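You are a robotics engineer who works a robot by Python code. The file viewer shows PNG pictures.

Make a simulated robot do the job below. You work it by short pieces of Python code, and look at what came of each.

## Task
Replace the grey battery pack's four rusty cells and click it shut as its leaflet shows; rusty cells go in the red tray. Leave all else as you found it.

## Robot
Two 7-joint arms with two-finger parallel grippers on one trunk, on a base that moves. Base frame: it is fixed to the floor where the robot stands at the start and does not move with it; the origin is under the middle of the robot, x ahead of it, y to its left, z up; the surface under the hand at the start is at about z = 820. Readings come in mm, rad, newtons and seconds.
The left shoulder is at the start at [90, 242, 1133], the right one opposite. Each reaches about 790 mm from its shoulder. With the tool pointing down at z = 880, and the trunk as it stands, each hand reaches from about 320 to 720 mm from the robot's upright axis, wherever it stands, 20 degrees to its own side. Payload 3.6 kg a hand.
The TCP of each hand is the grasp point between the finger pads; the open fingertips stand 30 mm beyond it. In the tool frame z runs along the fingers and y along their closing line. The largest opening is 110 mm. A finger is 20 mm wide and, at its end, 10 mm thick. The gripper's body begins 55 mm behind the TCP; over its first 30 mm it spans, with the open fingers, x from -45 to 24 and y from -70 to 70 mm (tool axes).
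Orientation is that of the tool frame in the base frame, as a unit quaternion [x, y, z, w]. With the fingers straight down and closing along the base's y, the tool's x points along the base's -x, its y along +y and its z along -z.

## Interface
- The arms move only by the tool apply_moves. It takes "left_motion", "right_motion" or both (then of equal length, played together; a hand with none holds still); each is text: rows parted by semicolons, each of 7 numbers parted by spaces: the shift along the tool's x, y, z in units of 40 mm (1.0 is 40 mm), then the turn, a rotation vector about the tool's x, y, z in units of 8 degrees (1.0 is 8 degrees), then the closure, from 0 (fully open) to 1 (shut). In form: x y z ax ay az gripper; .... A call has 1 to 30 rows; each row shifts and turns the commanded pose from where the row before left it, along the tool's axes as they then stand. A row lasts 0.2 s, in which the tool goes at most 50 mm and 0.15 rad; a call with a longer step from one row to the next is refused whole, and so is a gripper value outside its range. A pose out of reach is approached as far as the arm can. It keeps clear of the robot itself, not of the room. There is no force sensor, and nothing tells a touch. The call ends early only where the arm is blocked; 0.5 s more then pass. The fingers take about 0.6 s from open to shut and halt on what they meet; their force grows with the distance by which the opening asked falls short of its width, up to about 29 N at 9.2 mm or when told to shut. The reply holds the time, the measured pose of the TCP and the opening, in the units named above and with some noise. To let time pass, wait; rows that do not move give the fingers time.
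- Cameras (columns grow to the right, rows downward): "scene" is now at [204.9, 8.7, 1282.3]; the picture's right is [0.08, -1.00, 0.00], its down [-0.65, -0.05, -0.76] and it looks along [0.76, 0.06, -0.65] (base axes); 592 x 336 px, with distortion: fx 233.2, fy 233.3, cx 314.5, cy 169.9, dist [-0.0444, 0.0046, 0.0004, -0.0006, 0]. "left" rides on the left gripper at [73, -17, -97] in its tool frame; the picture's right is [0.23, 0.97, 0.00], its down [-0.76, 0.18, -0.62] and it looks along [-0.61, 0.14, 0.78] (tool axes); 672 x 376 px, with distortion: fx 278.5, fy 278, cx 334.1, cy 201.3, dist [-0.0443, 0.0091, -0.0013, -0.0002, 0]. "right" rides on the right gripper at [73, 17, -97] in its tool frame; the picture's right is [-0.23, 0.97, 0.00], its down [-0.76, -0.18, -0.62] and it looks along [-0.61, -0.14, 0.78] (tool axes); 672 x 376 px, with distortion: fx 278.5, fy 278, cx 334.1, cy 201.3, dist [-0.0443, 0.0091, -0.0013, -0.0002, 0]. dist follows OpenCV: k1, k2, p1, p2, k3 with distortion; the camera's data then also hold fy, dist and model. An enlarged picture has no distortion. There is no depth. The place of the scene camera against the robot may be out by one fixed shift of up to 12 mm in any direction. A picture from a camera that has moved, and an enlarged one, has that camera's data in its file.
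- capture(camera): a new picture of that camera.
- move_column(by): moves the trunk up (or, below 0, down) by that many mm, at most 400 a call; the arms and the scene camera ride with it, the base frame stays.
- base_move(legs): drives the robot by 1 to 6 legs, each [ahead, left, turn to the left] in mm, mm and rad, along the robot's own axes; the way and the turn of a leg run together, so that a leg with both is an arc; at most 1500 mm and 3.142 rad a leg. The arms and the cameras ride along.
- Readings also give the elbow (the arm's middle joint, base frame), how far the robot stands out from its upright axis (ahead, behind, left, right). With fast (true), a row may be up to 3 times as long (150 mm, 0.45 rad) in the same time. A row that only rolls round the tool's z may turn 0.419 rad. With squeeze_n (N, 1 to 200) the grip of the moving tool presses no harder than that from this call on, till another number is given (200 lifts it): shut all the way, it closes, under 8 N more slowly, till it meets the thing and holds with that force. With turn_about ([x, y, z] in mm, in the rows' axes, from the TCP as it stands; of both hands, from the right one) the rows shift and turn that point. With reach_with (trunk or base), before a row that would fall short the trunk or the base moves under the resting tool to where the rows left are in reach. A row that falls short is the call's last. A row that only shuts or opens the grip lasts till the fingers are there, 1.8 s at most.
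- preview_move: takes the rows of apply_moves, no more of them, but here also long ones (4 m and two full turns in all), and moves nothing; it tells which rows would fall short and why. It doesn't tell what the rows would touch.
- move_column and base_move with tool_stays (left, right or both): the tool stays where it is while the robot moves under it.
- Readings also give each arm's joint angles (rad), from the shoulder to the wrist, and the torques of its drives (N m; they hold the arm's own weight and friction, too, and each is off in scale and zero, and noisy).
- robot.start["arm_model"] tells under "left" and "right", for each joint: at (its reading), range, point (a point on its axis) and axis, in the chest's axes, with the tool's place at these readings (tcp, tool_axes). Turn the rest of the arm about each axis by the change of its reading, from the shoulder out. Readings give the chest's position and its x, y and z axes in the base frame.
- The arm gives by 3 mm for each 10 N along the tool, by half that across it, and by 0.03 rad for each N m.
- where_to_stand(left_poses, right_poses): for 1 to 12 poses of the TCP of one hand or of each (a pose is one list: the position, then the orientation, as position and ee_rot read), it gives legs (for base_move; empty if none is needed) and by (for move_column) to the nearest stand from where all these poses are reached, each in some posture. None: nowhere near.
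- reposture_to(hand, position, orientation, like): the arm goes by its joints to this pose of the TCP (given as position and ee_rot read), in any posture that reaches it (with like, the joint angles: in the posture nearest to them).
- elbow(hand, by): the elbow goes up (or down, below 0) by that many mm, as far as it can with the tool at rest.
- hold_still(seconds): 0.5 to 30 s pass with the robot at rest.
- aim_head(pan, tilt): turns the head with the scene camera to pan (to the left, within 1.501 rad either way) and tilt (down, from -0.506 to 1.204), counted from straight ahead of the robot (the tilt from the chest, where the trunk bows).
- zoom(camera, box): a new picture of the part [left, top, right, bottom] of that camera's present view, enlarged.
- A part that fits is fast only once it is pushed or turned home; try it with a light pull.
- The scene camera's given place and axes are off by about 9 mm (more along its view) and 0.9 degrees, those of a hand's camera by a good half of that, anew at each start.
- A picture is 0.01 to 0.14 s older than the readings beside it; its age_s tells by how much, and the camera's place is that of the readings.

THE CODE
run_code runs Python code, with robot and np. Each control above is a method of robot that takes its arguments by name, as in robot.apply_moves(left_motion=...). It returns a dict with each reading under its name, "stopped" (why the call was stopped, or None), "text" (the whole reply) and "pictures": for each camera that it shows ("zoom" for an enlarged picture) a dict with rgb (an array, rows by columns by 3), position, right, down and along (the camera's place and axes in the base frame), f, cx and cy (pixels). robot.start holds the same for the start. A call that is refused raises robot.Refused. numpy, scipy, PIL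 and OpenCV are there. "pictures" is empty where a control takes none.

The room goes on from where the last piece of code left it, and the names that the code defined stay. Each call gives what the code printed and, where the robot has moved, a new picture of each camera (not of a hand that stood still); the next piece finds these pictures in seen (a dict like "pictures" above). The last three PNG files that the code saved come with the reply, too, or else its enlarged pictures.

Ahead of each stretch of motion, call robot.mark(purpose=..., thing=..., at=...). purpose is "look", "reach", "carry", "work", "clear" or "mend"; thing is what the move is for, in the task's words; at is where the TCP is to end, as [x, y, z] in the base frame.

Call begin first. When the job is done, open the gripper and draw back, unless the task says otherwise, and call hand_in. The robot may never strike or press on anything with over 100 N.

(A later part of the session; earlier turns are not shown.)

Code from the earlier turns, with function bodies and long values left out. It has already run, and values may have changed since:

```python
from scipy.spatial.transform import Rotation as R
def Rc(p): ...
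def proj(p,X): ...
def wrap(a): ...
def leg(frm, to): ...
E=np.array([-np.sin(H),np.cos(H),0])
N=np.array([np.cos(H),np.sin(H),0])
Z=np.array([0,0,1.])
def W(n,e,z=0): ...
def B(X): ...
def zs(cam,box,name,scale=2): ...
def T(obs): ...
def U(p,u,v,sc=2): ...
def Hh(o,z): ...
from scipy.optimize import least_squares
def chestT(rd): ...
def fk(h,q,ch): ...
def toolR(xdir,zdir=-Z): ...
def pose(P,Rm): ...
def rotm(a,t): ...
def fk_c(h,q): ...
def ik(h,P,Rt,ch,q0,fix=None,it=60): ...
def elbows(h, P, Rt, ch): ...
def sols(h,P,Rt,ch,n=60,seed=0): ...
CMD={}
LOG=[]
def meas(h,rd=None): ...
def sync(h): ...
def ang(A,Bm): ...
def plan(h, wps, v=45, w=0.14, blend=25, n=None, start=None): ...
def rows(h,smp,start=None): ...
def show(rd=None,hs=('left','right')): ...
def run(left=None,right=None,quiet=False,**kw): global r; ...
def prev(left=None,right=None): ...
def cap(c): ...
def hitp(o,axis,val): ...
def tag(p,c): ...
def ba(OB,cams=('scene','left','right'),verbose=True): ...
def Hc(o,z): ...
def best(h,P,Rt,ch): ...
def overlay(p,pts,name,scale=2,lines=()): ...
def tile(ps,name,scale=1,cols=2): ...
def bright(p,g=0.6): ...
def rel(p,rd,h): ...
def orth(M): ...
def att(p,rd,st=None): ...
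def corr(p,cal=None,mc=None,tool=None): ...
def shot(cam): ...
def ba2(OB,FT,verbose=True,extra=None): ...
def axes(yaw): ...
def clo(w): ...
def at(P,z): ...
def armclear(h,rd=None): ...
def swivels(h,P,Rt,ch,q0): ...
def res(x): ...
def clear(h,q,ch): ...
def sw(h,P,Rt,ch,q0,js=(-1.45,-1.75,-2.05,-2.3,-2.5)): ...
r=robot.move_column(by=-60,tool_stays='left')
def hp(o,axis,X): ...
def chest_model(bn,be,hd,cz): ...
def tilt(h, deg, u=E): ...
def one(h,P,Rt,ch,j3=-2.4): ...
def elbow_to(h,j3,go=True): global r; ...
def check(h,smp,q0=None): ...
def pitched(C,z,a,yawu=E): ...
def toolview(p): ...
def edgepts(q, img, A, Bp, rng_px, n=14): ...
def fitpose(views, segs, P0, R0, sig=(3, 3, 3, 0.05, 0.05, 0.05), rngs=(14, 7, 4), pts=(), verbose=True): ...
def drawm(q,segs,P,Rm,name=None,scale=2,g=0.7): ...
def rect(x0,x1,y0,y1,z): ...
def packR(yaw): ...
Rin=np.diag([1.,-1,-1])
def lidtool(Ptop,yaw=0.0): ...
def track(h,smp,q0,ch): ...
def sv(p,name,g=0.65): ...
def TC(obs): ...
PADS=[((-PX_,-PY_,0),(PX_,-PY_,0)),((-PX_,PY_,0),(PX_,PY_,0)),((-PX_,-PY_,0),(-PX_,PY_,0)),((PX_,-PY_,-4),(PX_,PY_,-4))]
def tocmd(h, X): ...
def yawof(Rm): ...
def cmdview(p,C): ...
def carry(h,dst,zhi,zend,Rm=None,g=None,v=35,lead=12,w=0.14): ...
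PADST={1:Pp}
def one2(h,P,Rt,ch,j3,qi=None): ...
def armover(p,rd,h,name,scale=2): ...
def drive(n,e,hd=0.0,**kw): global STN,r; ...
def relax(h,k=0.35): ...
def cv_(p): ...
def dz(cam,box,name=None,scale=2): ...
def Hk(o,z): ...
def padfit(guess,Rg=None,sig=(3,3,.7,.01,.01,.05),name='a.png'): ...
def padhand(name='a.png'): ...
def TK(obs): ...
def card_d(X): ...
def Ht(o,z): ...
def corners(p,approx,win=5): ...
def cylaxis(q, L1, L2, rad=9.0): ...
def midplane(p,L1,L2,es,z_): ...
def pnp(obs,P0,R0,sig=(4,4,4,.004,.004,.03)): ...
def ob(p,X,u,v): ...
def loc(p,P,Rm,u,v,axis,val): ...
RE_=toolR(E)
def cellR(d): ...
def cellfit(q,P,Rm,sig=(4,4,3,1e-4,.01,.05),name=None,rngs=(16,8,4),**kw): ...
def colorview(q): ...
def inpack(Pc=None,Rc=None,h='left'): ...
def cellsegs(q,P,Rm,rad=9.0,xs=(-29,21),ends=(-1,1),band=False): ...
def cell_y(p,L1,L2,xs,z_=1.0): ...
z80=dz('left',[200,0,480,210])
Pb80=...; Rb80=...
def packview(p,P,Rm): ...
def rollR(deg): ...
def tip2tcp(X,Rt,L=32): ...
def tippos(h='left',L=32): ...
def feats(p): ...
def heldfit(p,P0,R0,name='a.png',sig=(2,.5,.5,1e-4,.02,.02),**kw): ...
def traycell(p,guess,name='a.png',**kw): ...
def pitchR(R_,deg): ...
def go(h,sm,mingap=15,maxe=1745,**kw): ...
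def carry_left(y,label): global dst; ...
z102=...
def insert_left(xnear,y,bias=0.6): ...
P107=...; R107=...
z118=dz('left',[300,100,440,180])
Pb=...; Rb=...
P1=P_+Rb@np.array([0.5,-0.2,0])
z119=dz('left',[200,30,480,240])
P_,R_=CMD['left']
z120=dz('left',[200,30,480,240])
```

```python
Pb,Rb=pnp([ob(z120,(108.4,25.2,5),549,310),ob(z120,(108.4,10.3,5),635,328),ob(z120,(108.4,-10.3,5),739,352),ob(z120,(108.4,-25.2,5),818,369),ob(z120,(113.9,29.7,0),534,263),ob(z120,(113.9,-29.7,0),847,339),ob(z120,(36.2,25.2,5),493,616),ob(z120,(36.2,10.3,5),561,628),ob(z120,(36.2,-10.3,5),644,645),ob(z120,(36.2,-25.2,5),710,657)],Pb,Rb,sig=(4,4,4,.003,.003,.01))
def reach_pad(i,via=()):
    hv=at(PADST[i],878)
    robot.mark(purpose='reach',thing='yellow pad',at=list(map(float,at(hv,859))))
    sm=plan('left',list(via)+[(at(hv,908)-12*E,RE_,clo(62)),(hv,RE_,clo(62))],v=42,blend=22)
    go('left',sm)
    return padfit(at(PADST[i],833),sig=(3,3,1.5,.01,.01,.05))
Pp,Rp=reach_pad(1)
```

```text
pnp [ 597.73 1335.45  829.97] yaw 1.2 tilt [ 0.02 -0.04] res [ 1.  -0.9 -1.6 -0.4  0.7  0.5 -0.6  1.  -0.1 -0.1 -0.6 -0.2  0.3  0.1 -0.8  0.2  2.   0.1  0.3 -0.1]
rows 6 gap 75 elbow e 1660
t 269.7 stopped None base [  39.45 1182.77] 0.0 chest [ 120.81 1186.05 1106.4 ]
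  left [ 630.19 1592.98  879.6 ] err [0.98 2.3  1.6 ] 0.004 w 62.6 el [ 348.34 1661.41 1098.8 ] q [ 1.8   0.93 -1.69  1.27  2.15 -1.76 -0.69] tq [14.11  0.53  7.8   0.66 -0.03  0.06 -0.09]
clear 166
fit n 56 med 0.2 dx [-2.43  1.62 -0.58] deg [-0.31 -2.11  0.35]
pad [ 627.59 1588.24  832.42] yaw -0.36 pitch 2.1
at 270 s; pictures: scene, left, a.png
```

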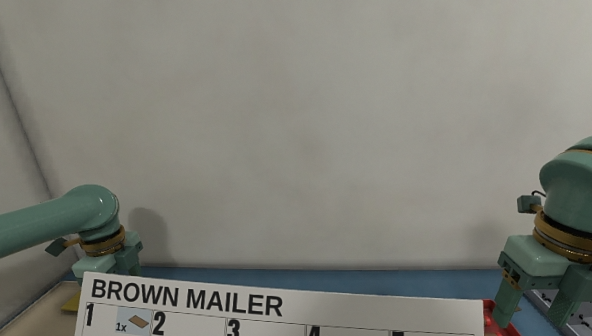

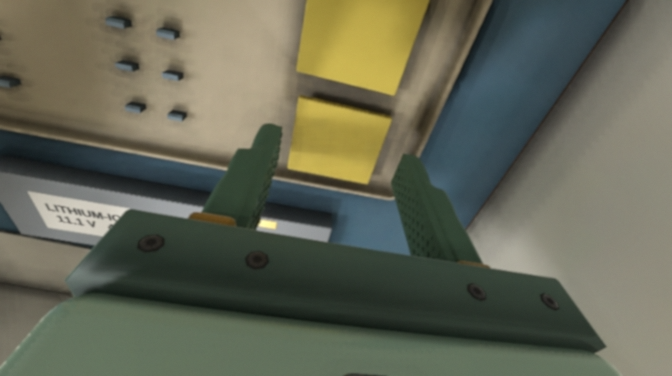

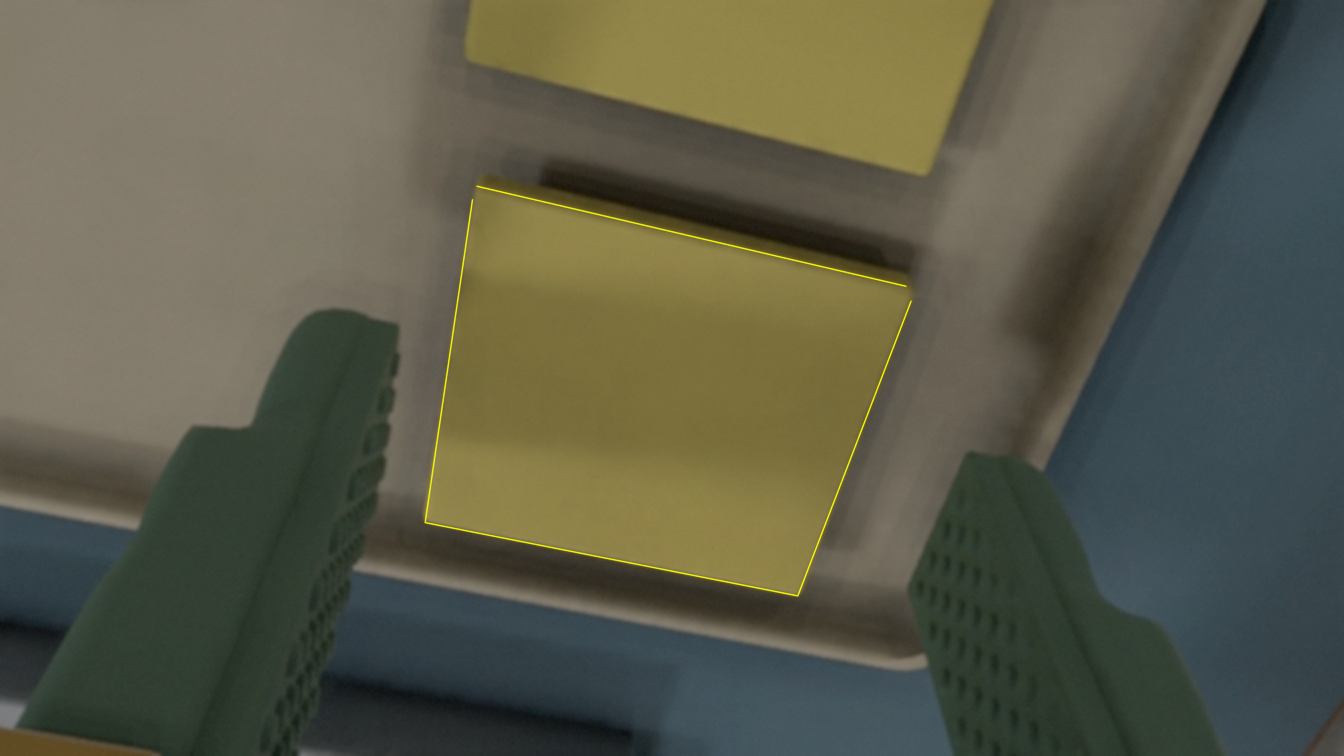

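```python
def grip_pad(Pp,Rp):
    Rg=toolR(at(Rp[:,0],0)); gp=Pp+25.3*Z
    run(left=plan('left',[(gp+8*Z,Rg,clo(58)),(gp,Rg,clo(58))],v=10,blend=2)+[(gp,Rg,clo(58)),(gp,Rg,1.0)],squeeze_n=12)
    return 49.5<r['left_gripper_width']<51.5
def carry_pad(x,zend=884):
    gp=CMD['left'][0]; RPE=toolR(Rb[:,0]); dst=Pb+Rb@np.array([x,0,0])
    robot.mark(purpose='carry',thing='yellow pad onto its pair of cells',at=list(map(float,at(dst,870))))
    sm=plan('left',[(at(gp,880),),(at(gp,915)-25*E,),(at(dst,915)+25*E,RPE),(at(dst,zend),RPE)],v=38,blend=22)
    go('left',sm)
if grip_pad(Pp,Rp):
    carry_pad(72.3)
    Ph,Rh=padhand('b.png')
    z121=dz('left',[180,20,500,240]); sv(z121,'a.png')
```

```text
t 271.3 stopped None base [  39.45 1182.77] 0.0 chest [ 120.77 1185.96 1106.5 ]
  left [ 628.47 1587.14  858.7 ] err [ 0.89 -1.1   0.98] 0.005 w 50.2 el [ 351.89 1660.24 1090.2 ] q [ 1.76  0.92 -1.69  1.27  2.11 -1.71 -0.69] tq [14.55  0.34  7.48  0.85  0.1  -0.05 -0.06]
rows 8 gap 49 elbow e 1661
t 273.4 stopped None base [  39.45 1182.77] 0.0 chest [ 119.11 1186.43 1109.9 ]
  left [ 597.42 1407.08  885.3 ] err [-1.82 -0.65  1.3 ] 0.004 w 50.2 el [ 396.08 1611.97 1112.7 ] q [ 1.84  0.71 -1.73  1.6   2.13 -1.73 -0.17] tq [14.45 -0.21  8.54 -0.15  0.05  0.04 -0.16]
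clear 48
fit n 53 med 0.36 dx [ 1.92 -0.02 -0.81] deg [ 0.32 -0.37 -0.25]
in hand [ 1.92  0.02 23.81] [ 0.32 -0.37 -0.25]
at 273 s; pictures: scene, left, b.png, a.png
```

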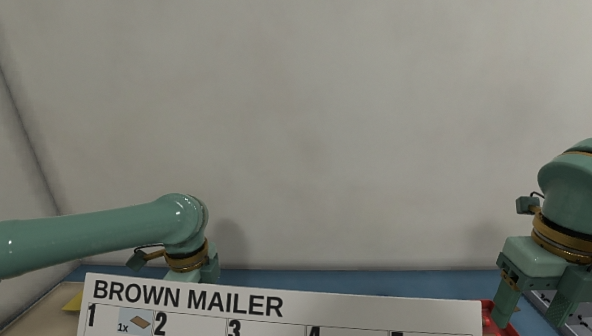

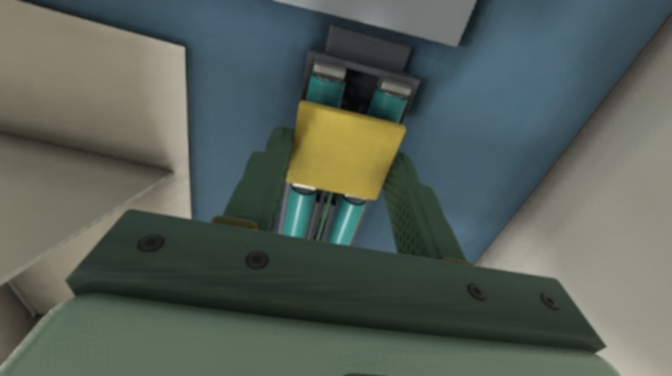

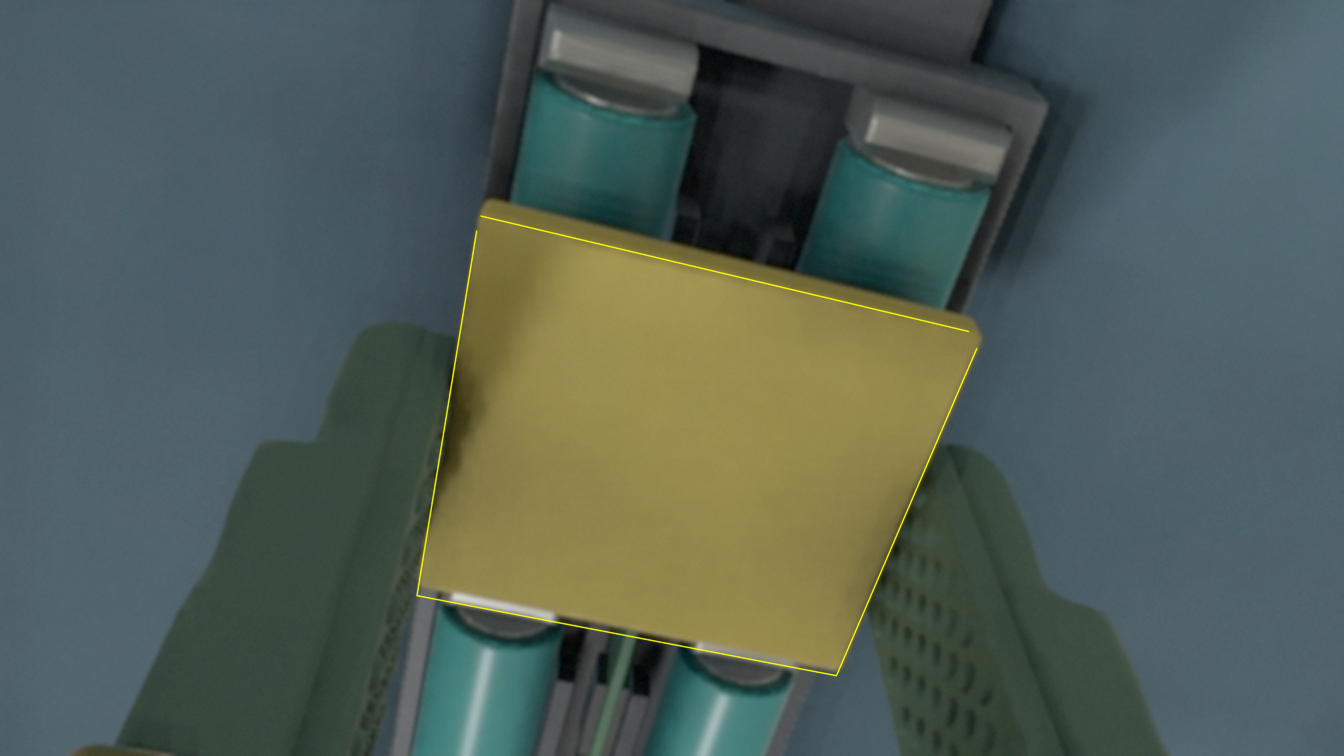

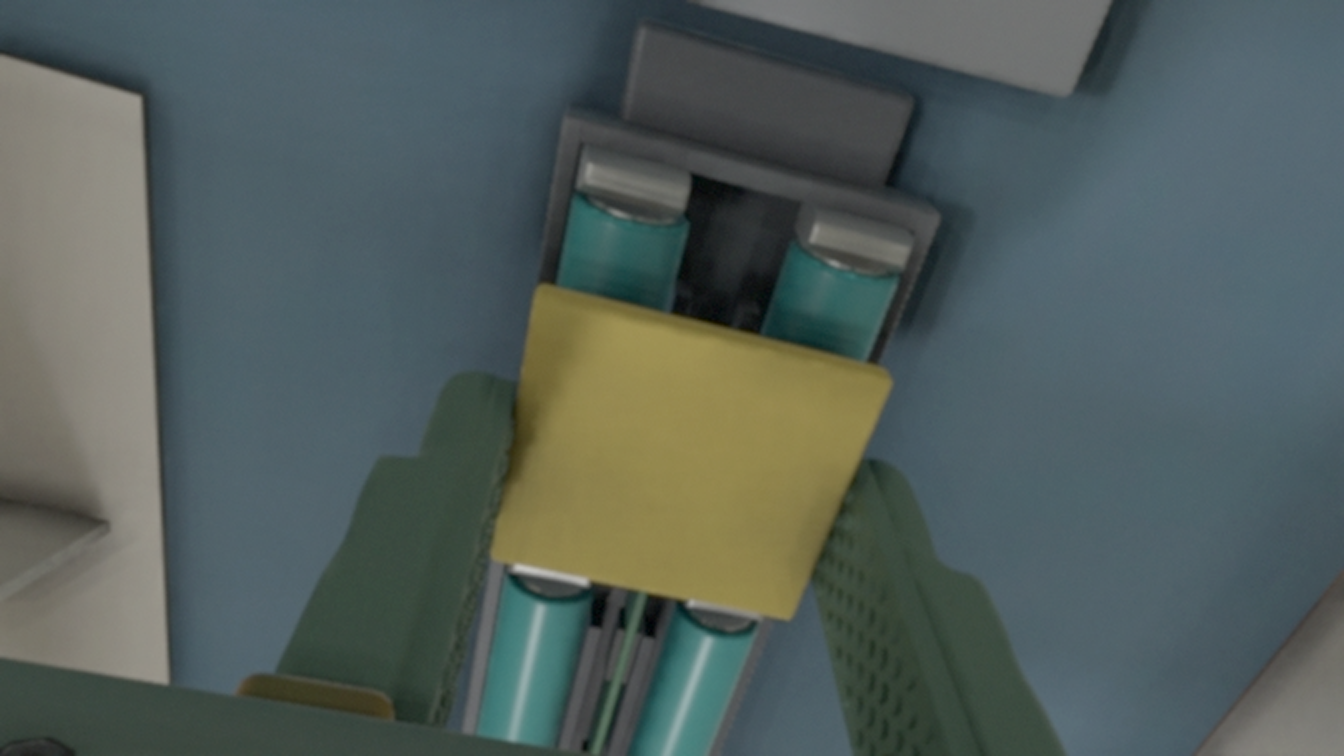

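```python
Pb,Rb=pnp([ob(z121,(108.4,25.2,5),583,173),ob(z121,(108.4,10.3,5),685,196),ob(z121,(108.4,-10.3,5),812,233),ob(z121,(108.4,-25.2,5),908,254),ob(z121,(113.9,29.7,0),564,118),ob(z121,(113.9,-29.7,0),941,217),ob(z121,(36.2,25.2,5),512,570),ob(z121,(36.2,10.3,5),589,583)],Pb,Rb,sig=(4,4,4,.003,.003,.01))
PADC=[(21.7,-25.4,-4),(21.7,25.4,-4),(-21.7,25.4,0),(-21.7,-25.4,0)]
def padcorners(p,uv):
    q=toolview(p); obs=[(q,X,*U(p,*x)[1:]) for X,x in zip(PADC,uv)]
    sig=np.array([4,1,2,.01,.03,.02]); P0=np.array([0,0,25.])
    def res(y):
        x=y*sig; P=P0+Rin@x[:3]; Rm=Rin@R.from_rotvec(x[3:]).as_matrix()
        return np.r_[y,np.concatenate([(proj(q,P+Rm@np.array(X,float))-[u,v])/1.0 for q,X,u,v in obs])]
    s=least_squares(res,np.zeros(6)); x=s.x*sig; print('pad in hand',P0+Rin@x[:3],np.degrees(x[3:]),np.round(s.fun[6:],1)); return P0+Rin@x[:3]
Ph=padcorners(z121,[(890,368),(539,283),(490,559),(793,620)])
```

```text
pnp [ 600.89 1335.08  831.77] yaw 1.27 tilt [0.01 0.01] res [ 0.6 -0.2 -0.9  1.   1.5 -0.6 -0.6  0.7 -0.5 -0.6 -0.   0.   0.5 -0.4  0.   0.4]
pad in hand [ 3.65  0.17 23.34] [-0.06  0.54 -0.46] [-0.2  0.3 -0.1 -0.2  0.4  0.1 -0.  -0.3]
at 273 s; pictures: none, as the robot has not moved
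```

```python
def place_pad(x,Ph,dz_=0.0):
    R1=toolR(Rb[:,0]); tg=Pb+Rb@np.array([x,0,13.6+dz_])-R1@np.array(Ph,float); print('move',B(tg-CMD['left'][0]))
    go('left',plan('left',[(tg+6*Z,R1),(tg,R1)],v=6,blend=2))
    robot.mark(purpose='clear',thing='yellow pad on its cells',at=list(map(float,tg+20*Z)))
    run(left=[(tg,R1,clo(60)),(tg+6*Z,R1,clo(61)),(tg+20*Z,R1,clo(62))],quiet=True)
    return padfit(Pb+Rb@np.array([x,0,13.6]),Rb,sig=(2,2,1.5,.01,.01,.03),name='b.png')
Pq,Rq=place_pad(72.3,(3.0,0.1,24.3)); print('pad in pack',Rb.T@(Pq-Pb))
```

```text
move [  3.09  -3.33 -14.52]
rows 4 gap 49 elbow e 1608
t 274.6 stopped None base [  39.45 1182.77] 0.0 chest [ 119.15 1186.3  1109.9 ]
  left [ 602.2  1404.55  871.1 ] err [-0.13  0.14  1.62] 0.005 w 50.2 el [ 398.86 1603.96 1104.6 ] q [ 1.81  0.69 -1.73  1.57  2.1  -1.71 -0.19] tq [14.81 -0.27  8.45  0.14 -0.01  0.07 -0.16]
clear 49
fit n 52 med 0.15 dx [-0.75  0.72 -0.98] deg [ 0.26  1.28 -0.57]
pad [ 601.76 1406.67  844.2 ] yaw 1.85 pitch -1.4
pad in pack [71.55  0.72 12.62]
at 276 s; pictures: scene, left, b.png
```

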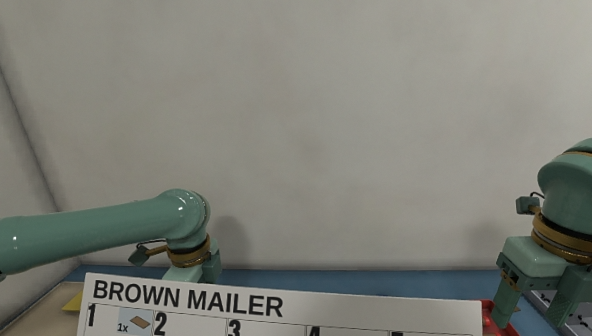

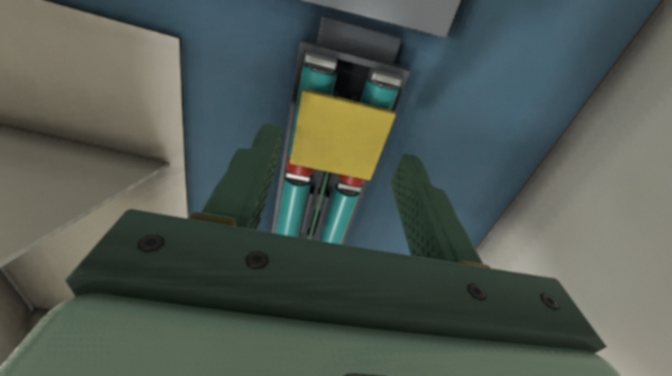

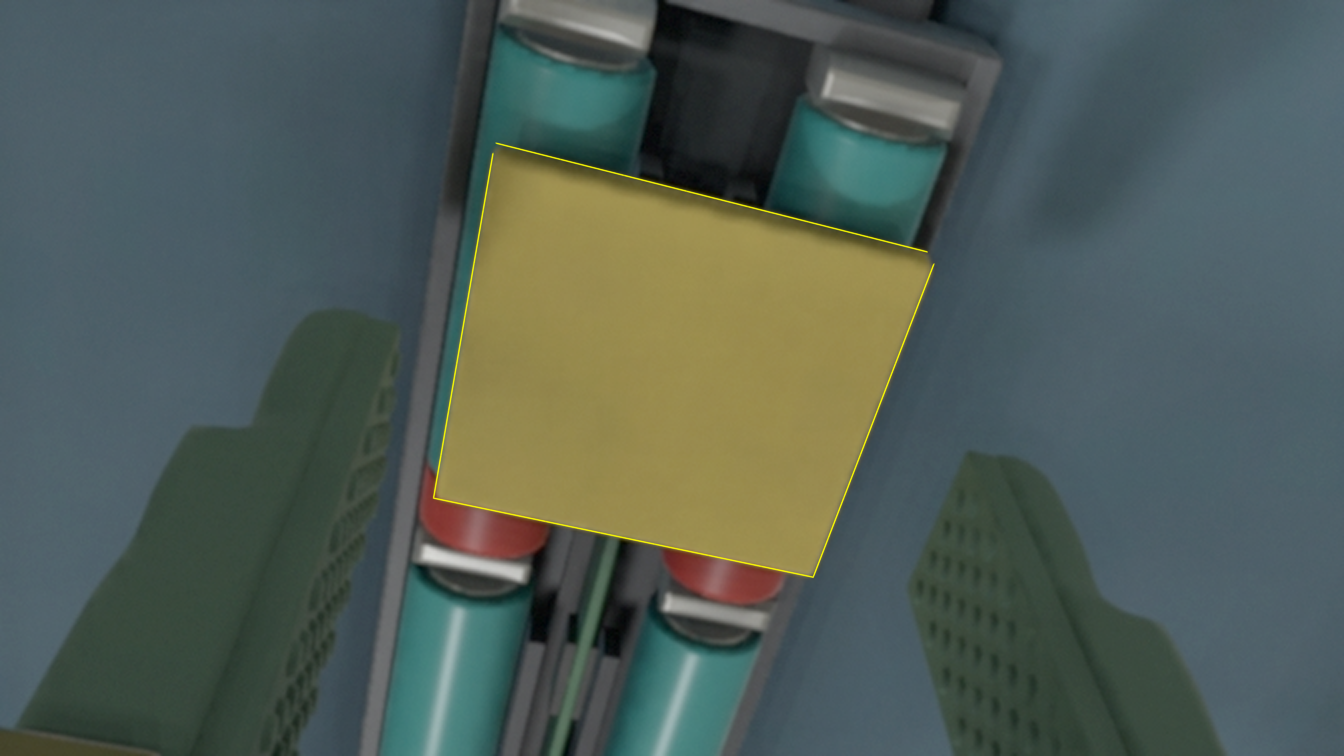

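```python
zq_=dz('left',[200,60,480,218])
Pb2,Rb2=pnp([ob(zq_,(108.4,-10.3,5),828,90),ob(zq_,(108.4,-25.2,5),951,118),ob(zq_,(113.9,-29.7,0),1002,66),ob(zq_,(36.2,25.2,5),422,553),ob(zq_,(36.2,10.3,5),527,573),ob(zq_,(36.2,-10.3,5),664,602),ob(zq_,(36.2,-25.2,5),765,621)],Pb,Rb,sig=(3,3,3,.003,.003,.01))
print('pad in pack',Rb2.T@(Pq-Pb2),np.degrees(yawof(Rq)-yawof(Rb2)))
Pp,Rp=reach_pad(2,via=[(CMD['left'][0]+18*Z+25*E,)])
```

```text
pnp [ 598.71 1333.22  829.39] yaw 1.66 tilt [ 0.01 -0.04] res [-0.2 -2.5  0.8  0.2 -1.2  0.4  0.  -0.2 -0.3  0.3  1.2 -0.1 -0.   0.3]
pad in pack [73.48 -0.92 14.96] 0.18219320933085326
rows 8 gap 56 elbow e 1670
t 278.1 stopped None base [  39.45 1182.77] 0.0 chest [ 119.83 1186.08 1107.  ]
  left [ 624.55 1649.03  879.7 ] err [-0.17  1.56  1.7 ] 0.004 w 62.5 el [ 336.28 1670.91 1095.  ] q [ 1.77  0.99 -1.63  1.16  2.15 -1.79 -0.83] tq [14.31  1.13  7.12  0.65 -0.07  0.08 -0.05]
clear 182
fit n 56 med 0.23 dx [-2.87 -1.17 -0.4 ] deg [-0.42 -2.34  0.38]
pad [ 625.88 1644.6   832.6 ] yaw -0.39 pitch 2.3
at 278 s; pictures: scene, left, a.png
```

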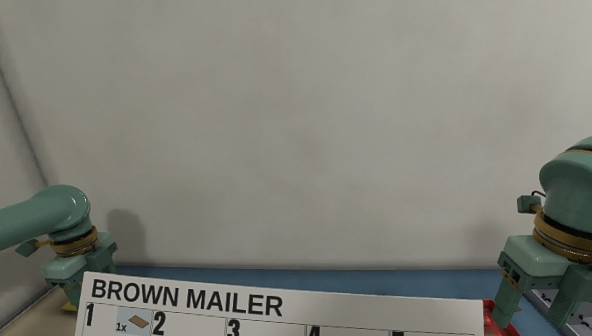

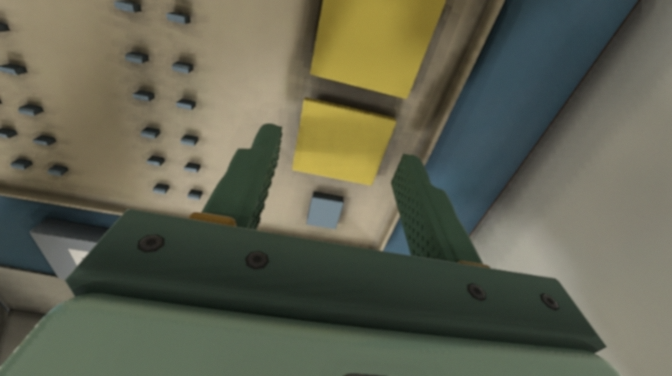

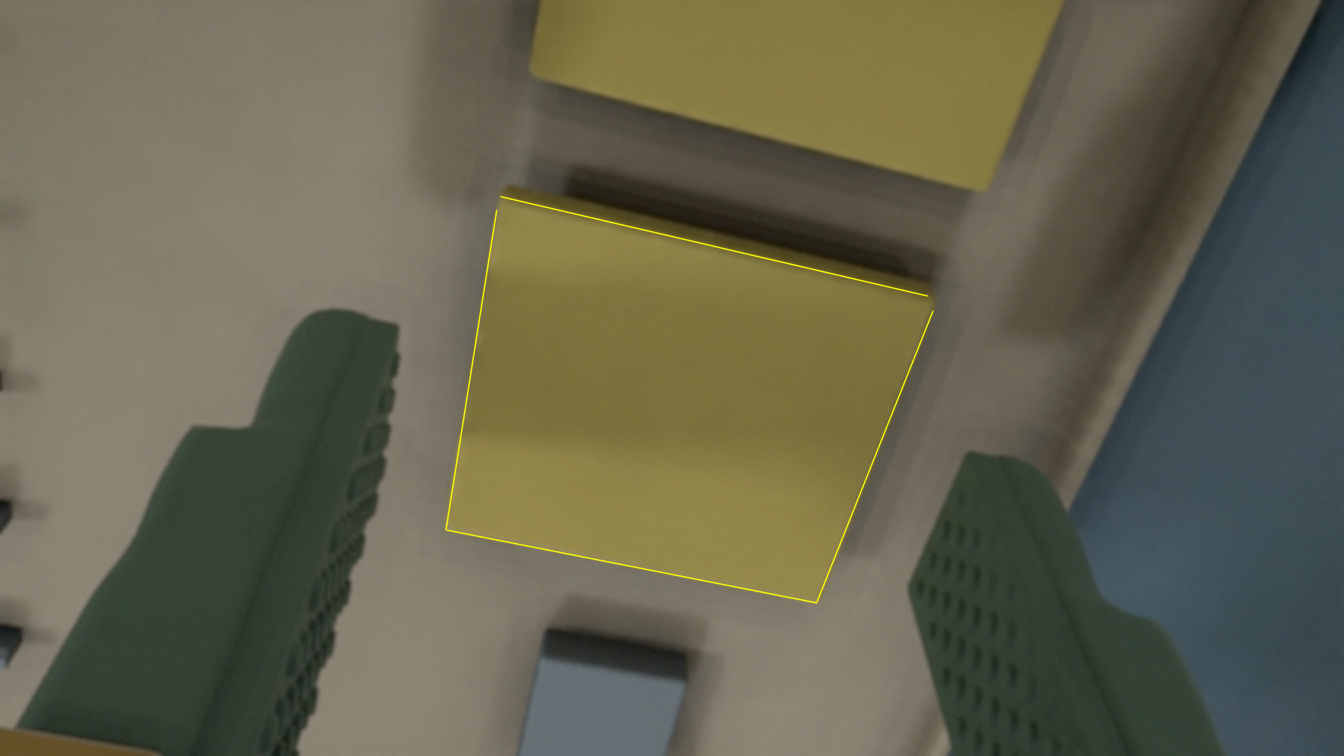

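```python
Pb,Rb=(Pb+Pb2)/2,Rb2
Pp=Pp+1.2*E
if grip_pad(Pp,Rp):
    carry_pad(0,zend=908)
    elbow_to('left',-2.25)
    go('left',plan('left',[(at(CMD['left'][0],884),)],v=13))
    z122=dz('left',[180,20,500,240]); sv(z122,'a.png')
```

```text
t 279.7 stopped None base [  39.45 1182.77] 0.0 chest [ 119.52 1185.68 1108.6 ]
  left [ 626.09 1646.95  858.2 ] err [0.21 1.15 0.3 ] 0.003 w 50.6 el [ 339.27 1667.69 1088.8 ] q [ 1.74  0.97 -1.67  1.14  2.12 -1.71 -0.86] tq [13.18  1.32  6.74  0.45  0.13 -0.12 -0.09]
rows 11 gap 28 elbow e 1669
t 282.5 stopped None base [  39.45 1182.77] 0.0 chest [ 120.01 1186.   1106.9 ]
  left [ 600.8  1335.79  906.7 ] err [ 1.    1.64 -1.3 ] 0.009 w 50.5 el [ 420.88 1561.53 1125.8 ] q [ 1.91  0.54 -1.74  1.56  2.2  -1.76 -0.04] tq [14.94  0.6   8.34  0.14  0.06  0.02 -0.15]
clear 27
left elbow by 84 [ 2.24  0.4  -2.25  1.56  2.39 -1.32 -0.31] (np.float64(55.550620499736134), array([ 415.41, 1528.69, 1208.56]))
t 283.7 stopped None base [  39.45 1182.77] 0.0 chest [ 121.26 1185.61 1108.1 ]
  left [ 600.53 1336.14  906.8 ] err [ 0.72  1.99 -1.2 ] 0.005 w 50.5 el [ 411.97 1530.73 1212.8 ] q [ 2.23  0.41 -2.24  1.56  2.39 -1.33 -0.31] tq [14.9   0.37  7.18 -1.64 -0.03 -0.1  -0.06]
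clear 56
rows 2 gap 41 elbow e 1530
t 284.6 stopped None base [  39.45 1182.77] 0.0 chest [ 121.04 1185.61 1105.  ]
  left [ 598.61 1335.18  884.8 ] err [-1.19  1.03  0.8 ] 0.004 w 50.5 el [ 423.05 1531.81 1188.3 ] q [ 2.17  0.42 -2.21  1.55  2.32 -1.32 -0.29] tq [15.39  0.21  7.21 -1.82  0.11 -0.04 -0.15]
clear 39
at 285 s; pictures: scene, left, a.png
```

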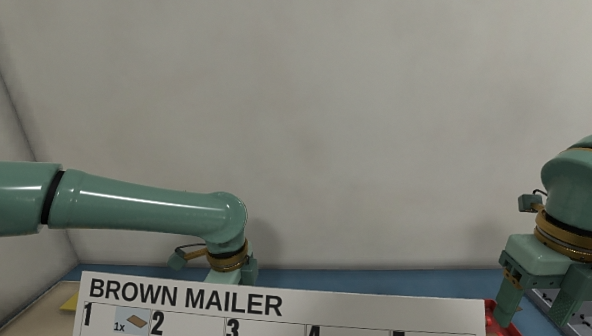

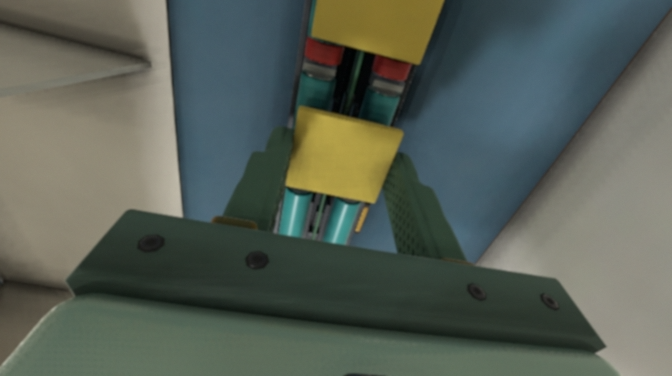

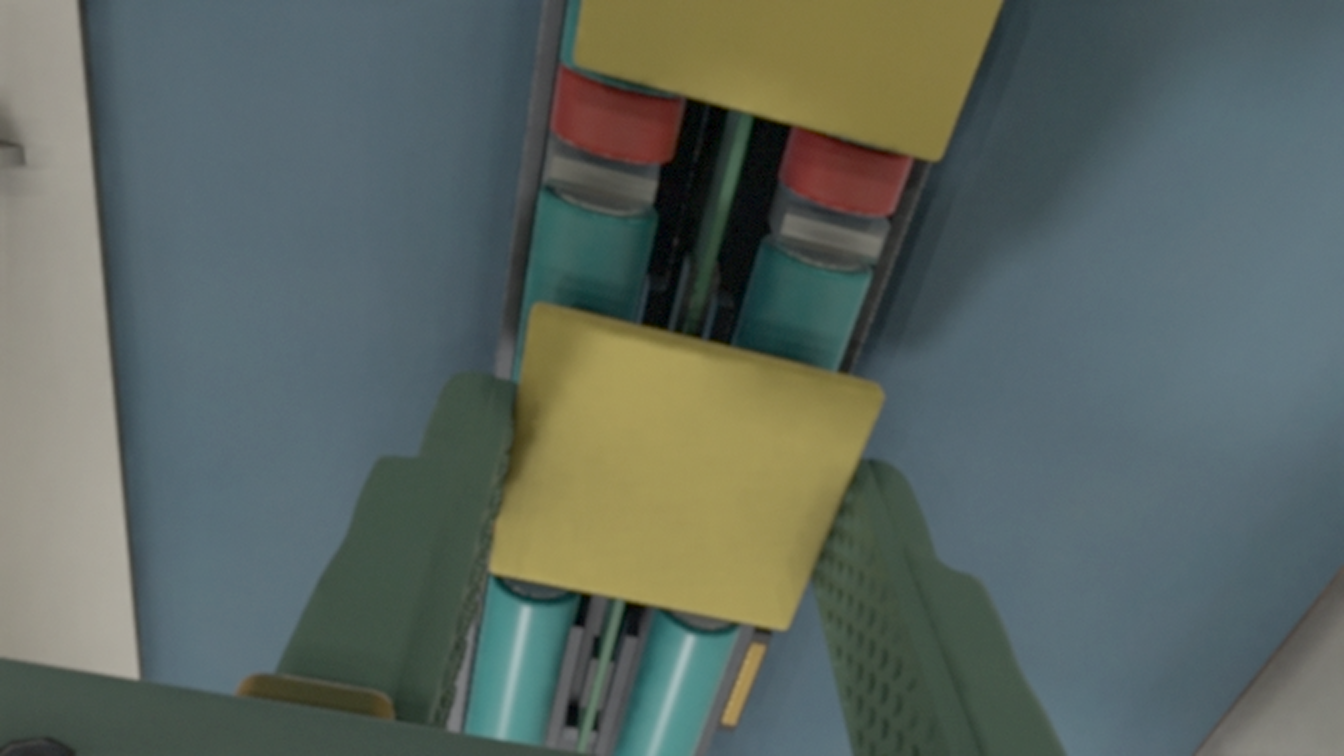

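```python
def pcbob(p,u,v):
    X=loc(p,Pb,Rb,u,v,2,9.5); return ob(p,(X[0],0,9.5),u,v)
for it in range(2):
    Pb,Rb=pnp([ob(z122,(36.2,25.2,5),552,167),ob(z122,(36.2,10.3,5),655,190),ob(z122,(36.2,-10.3,5),784,224),ob(z122,(36.2,-25.2,5),881,246),pcbob(z122,741,117),pcbob(z122,585,746)],Pb,Rb,sig=(3,3,1.5,.002,.002,.01))
Ph=padcorners(z122,[(884,385),(533,302),(488,572),(786,631)])
Pq,Rq=place_pad(0,(Ph[0]-.4,0.1,24.5)); print('pad in pack',Rb.T@(Pq-Pb))
```

```text
pnp [ 598.92 1333.63  830.41] yaw 0.93 tilt [-0.01 -0.03] res [ 0.4 -0.3 -1.4  0.2  0.4 -0.8 -1.8 -0.6  1.8  2.8 -0.2  0.5]
pnp [ 598.9  1333.65  830.64] yaw 0.91 tilt [-0.02 -0.02] res [ 0.2 -0.1 -1.5  0.3  0.4 -0.7 -1.7 -0.5  2.3  0.7 -0.1  0.3]
pad in hand [ 1.18 -0.04 22.94] [-0.04 -0.32 -0.38] [-0.7  0.3  0.3 -0.1 -0.2 -0.   0.7 -0.3]
move [ -1.02  -1.26 -15.26]
rows 4 gap 30 elbow e 1533
t 285.9 stopped None base [  39.45 1182.77] 0.0 chest [ 118.92 1186.74 1108.  ]
  left [ 599.25 1334.65  867.3 ] err [ 0.47  1.76 -1.44] 0.006 w 50.5 el [ 427.76 1534.2  1172.4 ] q [ 2.09  0.43 -2.16  1.54  2.26 -1.34 -0.24] tq [15.38 -0.23  7.47 -1.41  0.08 -0.1  -0.14]
clear 29
fit n 56 med 0.22 dx [-0.54  0.97 -0.47] deg [-0.71 -2.9   0.44]
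pad [ 597.92 1333.14  843.77] yaw 0.45 pitch 2.8
pad in pack [-0.54  0.97 13.13]
at 287 s; pictures: scene, left, b.png
```

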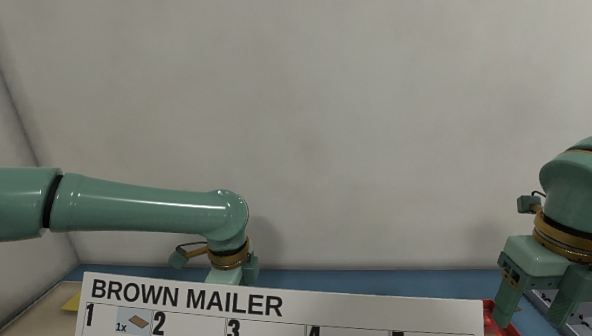

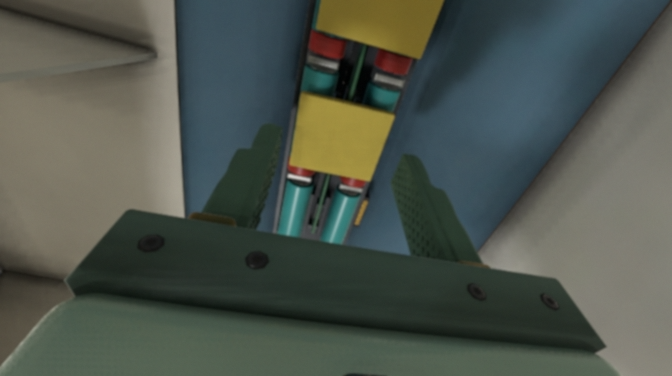

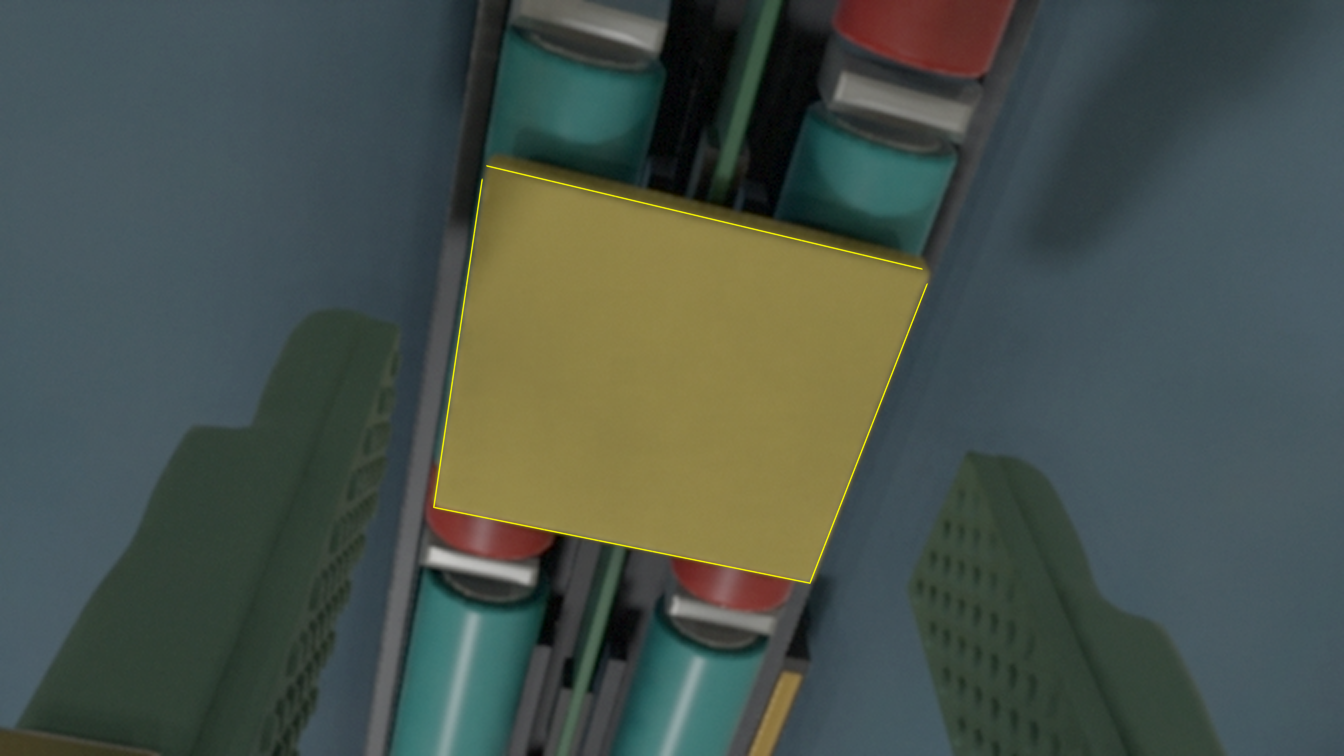

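```python
zq_=dz('left',[200,60,480,218])
Pb2,Rb2=pnp([ob(zq_,(36.2,25.2,5),522,5),ob(zq_,(36.2,10.3,5),659,37),ob(zq_,(36.2,-10.3,5),838,87),ob(zq_,(36.2,-25.2,5),967,118),ob(zq_,(-36.2,25.2,5),428,555),ob(zq_,(-36.2,10.3,5),534,574),ob(zq_,(-36.2,-10.3,5),672,606),ob(zq_,(-36.2,-25.2,5),773,625)],Pb,Rb,sig=(3,3,3,.003,.003,.01))
print([np.round(loc(zq_,Pb2,Rb2,u,v,2,13.6),1) for u,v in [(483,178),(434,507),(810,583),(929,280)]])
Pp,Rp=reach_pad(3,via=[(CMD['left'][0]+22*Z+25*E,)])
```

```text
pnp [ 598.27 1334.27  829.39] yaw 1.29 tilt [-0.02 -0.08] res [ 0.6 -1.8 -0.3  0.3  0.2 -0.7 -1.4  0.6  0.4  0.4 -0.4  1.4  0.9 -0.5 -0.3 -0. ]
[array([19.8, 26. , 13.6]), array([-22.8,  25.3,  13.6]), array([-22.5, -25.5,  13.6]), array([ 20.6, -25.6,  13.6])]
rows 11 gap 45 elbow e 1666
t 290.0 stopped None base [  39.45 1182.77] 0.0 chest [ 119.73 1186.35 1108.7 ]
  left [ 624.87 1703.87  880.7 ] err [-0.31 -0.66  2.7 ] 0.004 w 62.6 el [ 342.52 1665.45 1123.1 ] q [ 1.96  0.95 -2.03  0.96  2.32 -1.61 -1.12] tq [14.23 -1.07  6.09 -1.01 -0.03  0.05 -0.06]
clear 185
fit n 56 med 0.15 dx [ 0.03 -0.9  -1.  ] deg [ 0.39  1.68 -0.51]
pad [ 626.09 1704.56  832.  ] yaw 0.51 pitch -1.7
at 290 s; pictures: scene, left, a.png
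```

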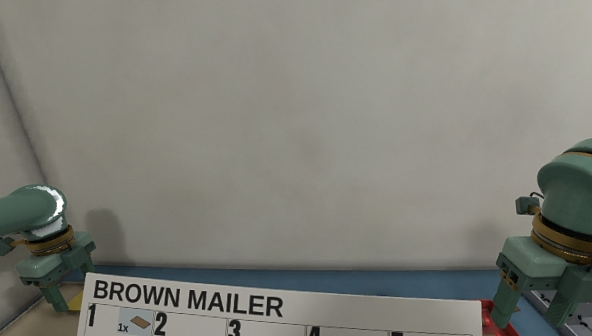

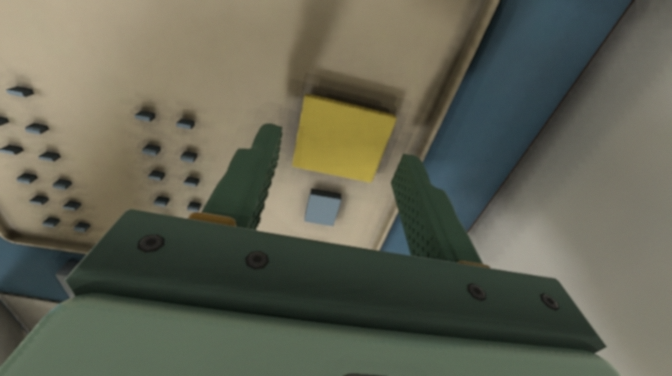

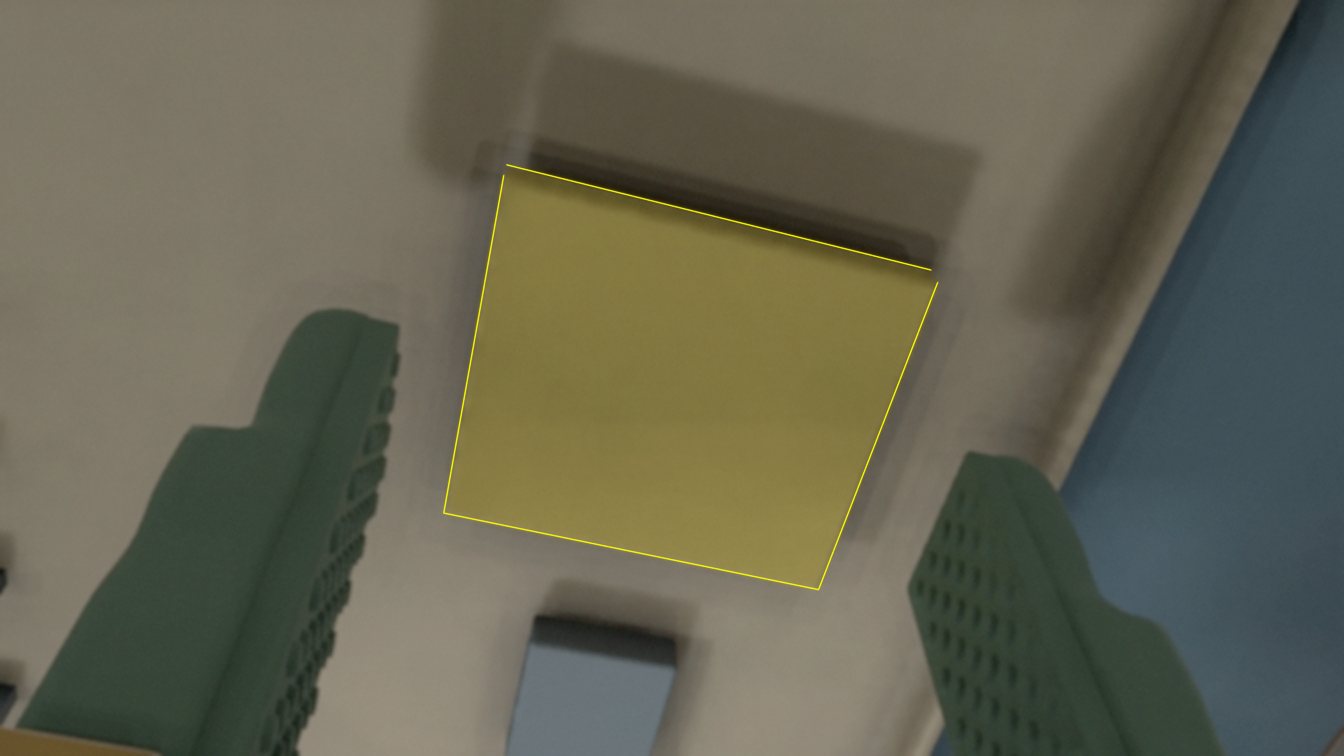

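```python
Pb,Rb=(Pb+Pb2)/2,Rb2
if grip_pad(Pp,Rp):
    carry_pad(-72.3,zend=912)
    elbow_to('left',-2.38)
    go('left',plan('left',[(at(CMD['left'][0],884),)],v=14))
    z123=dz('left',[180,20,500,240]); sv(z123,'a.png')
```

```text
t 291.6 stopped None base [  39.45 1182.77] 0.0 chest [ 119.78 1186.44 1108.6 ]
  left [ 625.21 1705.04  859.9 ] err [-0.88  0.48  2.6 ] 0.006 w 50.7 el [ 345.83 1662.4  1114.2 ] q [ 1.9   0.93 -2.02  0.93  2.31 -1.57 -1.16] tq [13.72 -1.34  6.13 -1.2   0.02 -0.04 -0.09]
rows 14 gap 47 elbow e 1667
t 294.9 stopped None base [  39.45 1182.77] 0.0 chest [ 120.23 1186.22 1107.7 ]
  left [ 597.82 1261.24  911.4 ] err [ 0.86 -0.44 -0.6 ] 0.01 w 50.2 el [ 436.99 1484.18 1189.3 ] q [ 2.12  0.27 -2.06  1.46  2.37 -1.46 -0.11] tq [15.73  1.33  7.52 -1.35 -0.04  0.07 -0.16]
clear 51
left elbow by 51 [ 2.32  0.13 -2.38  1.46  2.6  -1.19 -0.35] (np.float64(74.73970867287191), array([ 421.62, 1447.24, 1235.98]))
t 295.9 stopped None base [  39.45 1182.77] 0.0 chest [ 120.45 1186.45 1107.7 ]
  left [ 597.63 1262.22  910.2 ] err [ 0.67  0.54 -1.8 ] 0.01 w 50.2 el [ 425.39 1453.8  1232.9 ] q [ 2.29  0.15 -2.34  1.46  2.56 -1.22 -0.32] tq [15.13  1.74  6.19 -2.98  0.06 -0.09 -0.11]
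clear 72
rows 2 gap 53 elbow e 1461
t 296.8 stopped None base [  39.45 1182.77] 0.0 chest [ 121.61 1186.33 1105.6 ]
  left [ 596.   1263.67  884.1 ] err [-0.96  1.99  0.1 ] 0.01 w 50.2 el [ 432.93 1465.93 1203.9 ] q [ 2.2   0.19 -2.27  1.47  2.44 -1.24 -0.25] tq [15.49  0.81  6.26 -2.43  0.1  -0.05 -0.16]
clear 52
at 297 s; pictures: scene, left, a.png
```

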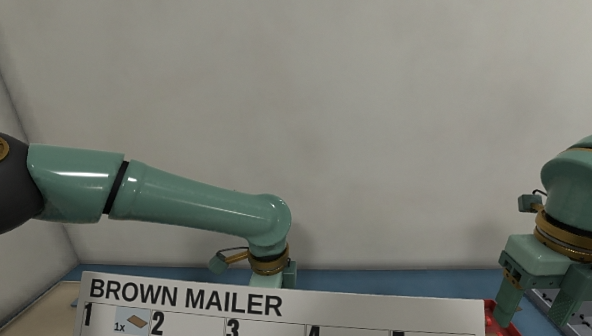

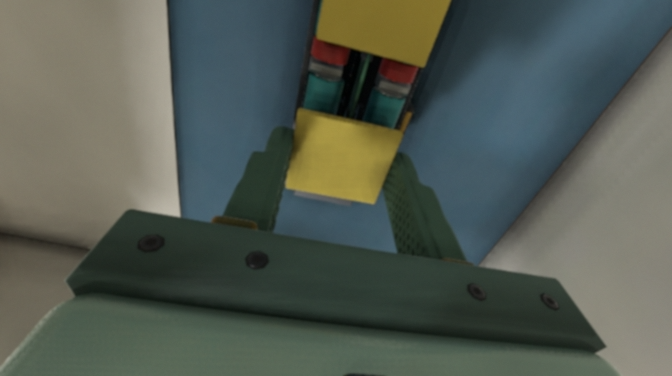

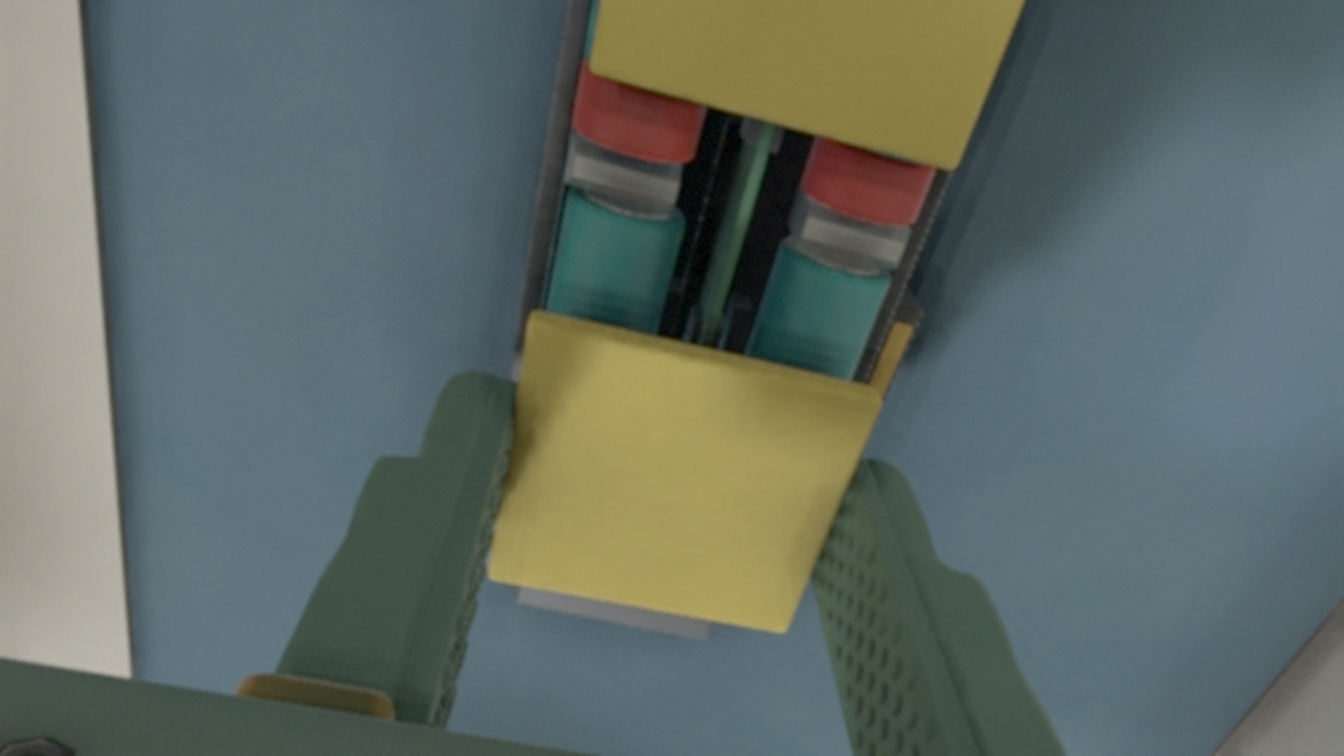

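```python
o4=[ob(z123,(-36.2,25.2,5),572,168),ob(z123,(-36.2,10.3,5),677,193),ob(z123,(-36.2,-10.3,5),806,227),ob(z123,(-36.2,-25.2,5),902,250)]
Pb,Rb=pnp(o4,Pb,Rb,sig=(3,3,1.5,.002,.002,.01))
for z_ in (-8,-5): print(loc(z123,Pb,Rb,518,601,2,z_),loc(z123,Pb,Rb,708,638,2,z_))
print('from the earlier picture',loc(z80,Pb80,Rb80,430,584,2,-6),'z89',[np.round(loc(z102,*( (P107,R107) ),*uv,2,-6),1) for uv in [(466,145),(742,203)]])
Ph=padcorners(z123,[(882,394),(530,310),(487,580),(786,633)])
```

```text
pnp [ 600.17 1334.3   832.69] yaw 1.06 tilt [-0.  0.] res [ 0.8 -0.1 -1.5  0.1  0.8 -0.1 -0.6  0.1]
[-125.56   22.02   -8.  ] [-126.16  -20.18   -8.  ]
[-123.25   22.01   -5.  ] [-123.84  -19.39   -5.  ]
from the earlier picture [-125.49   20.83   -6.  ] z89 [array([128. ,  21.1,  -6. ]), array([129.3, -21.2,  -6. ])]
pad in hand [ 0.24 -0.05 22.38] [ 0.16 -1.18 -0.12] [-0.6 -0.7  0.4  0.6 -0.  -0.8  0.2  0.9]
at 297 s; pictures: none, as the robot has not moved
```

```python
Pb,Rb=pnp(o4+[ob(z123,(-125.3,20.9,-6.5),518,601),ob(z123,(-125.3,-20.9,-6.5),708,638)],at(Pb,831),Rb,sig=(3,3,.7,.002,.002,.02))
Pq,Rq=place_pad(-72.3,(0.0,0.0,23.8),dz_=0.3); print('pad in pack',Rb.T@(Pq-Pb))
```

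```text
pnp [ 600.63 1334.04  831.61] yaw 1.63 tilt [0.01 0.  ] res [ 1.4 -0.9 -1.4 -0.3  0.2  0.1 -1.7  0.7  0.7  0.3  0.1 -0.1]
move [  1.59   0.09 -14.7 ]
rows 3 gap 40 elbow e 1468
t 298.6 stopped None base [  39.45 1182.77] 0.0 chest [ 121.57 1186.46 1105.4 ]
  left [ 599.7  1261.44  868.5 ] err [ 1.15 -0.33 -0.8 ] 0.008 w 50.2 el [ 439.05 1470.08 1179.9 ] q [ 2.12  0.22 -2.2   1.44  2.35 -1.29 -0.21] tq [16.    1.47  6.59 -1.44  0.01  0.06 -0.1 ]
clear 37
fit n 56 med 0.29 dx [-1.36  0.26 -0.5 ] deg [-0.31 -2.92  0.3 ]
pad [ 598.25 1260.42  844.7 ] yaw 1.32 pitch 2.9
pad in pack [-73.66   0.26  13.1 ]
at 300 s; pictures: scene, left, b.png
```

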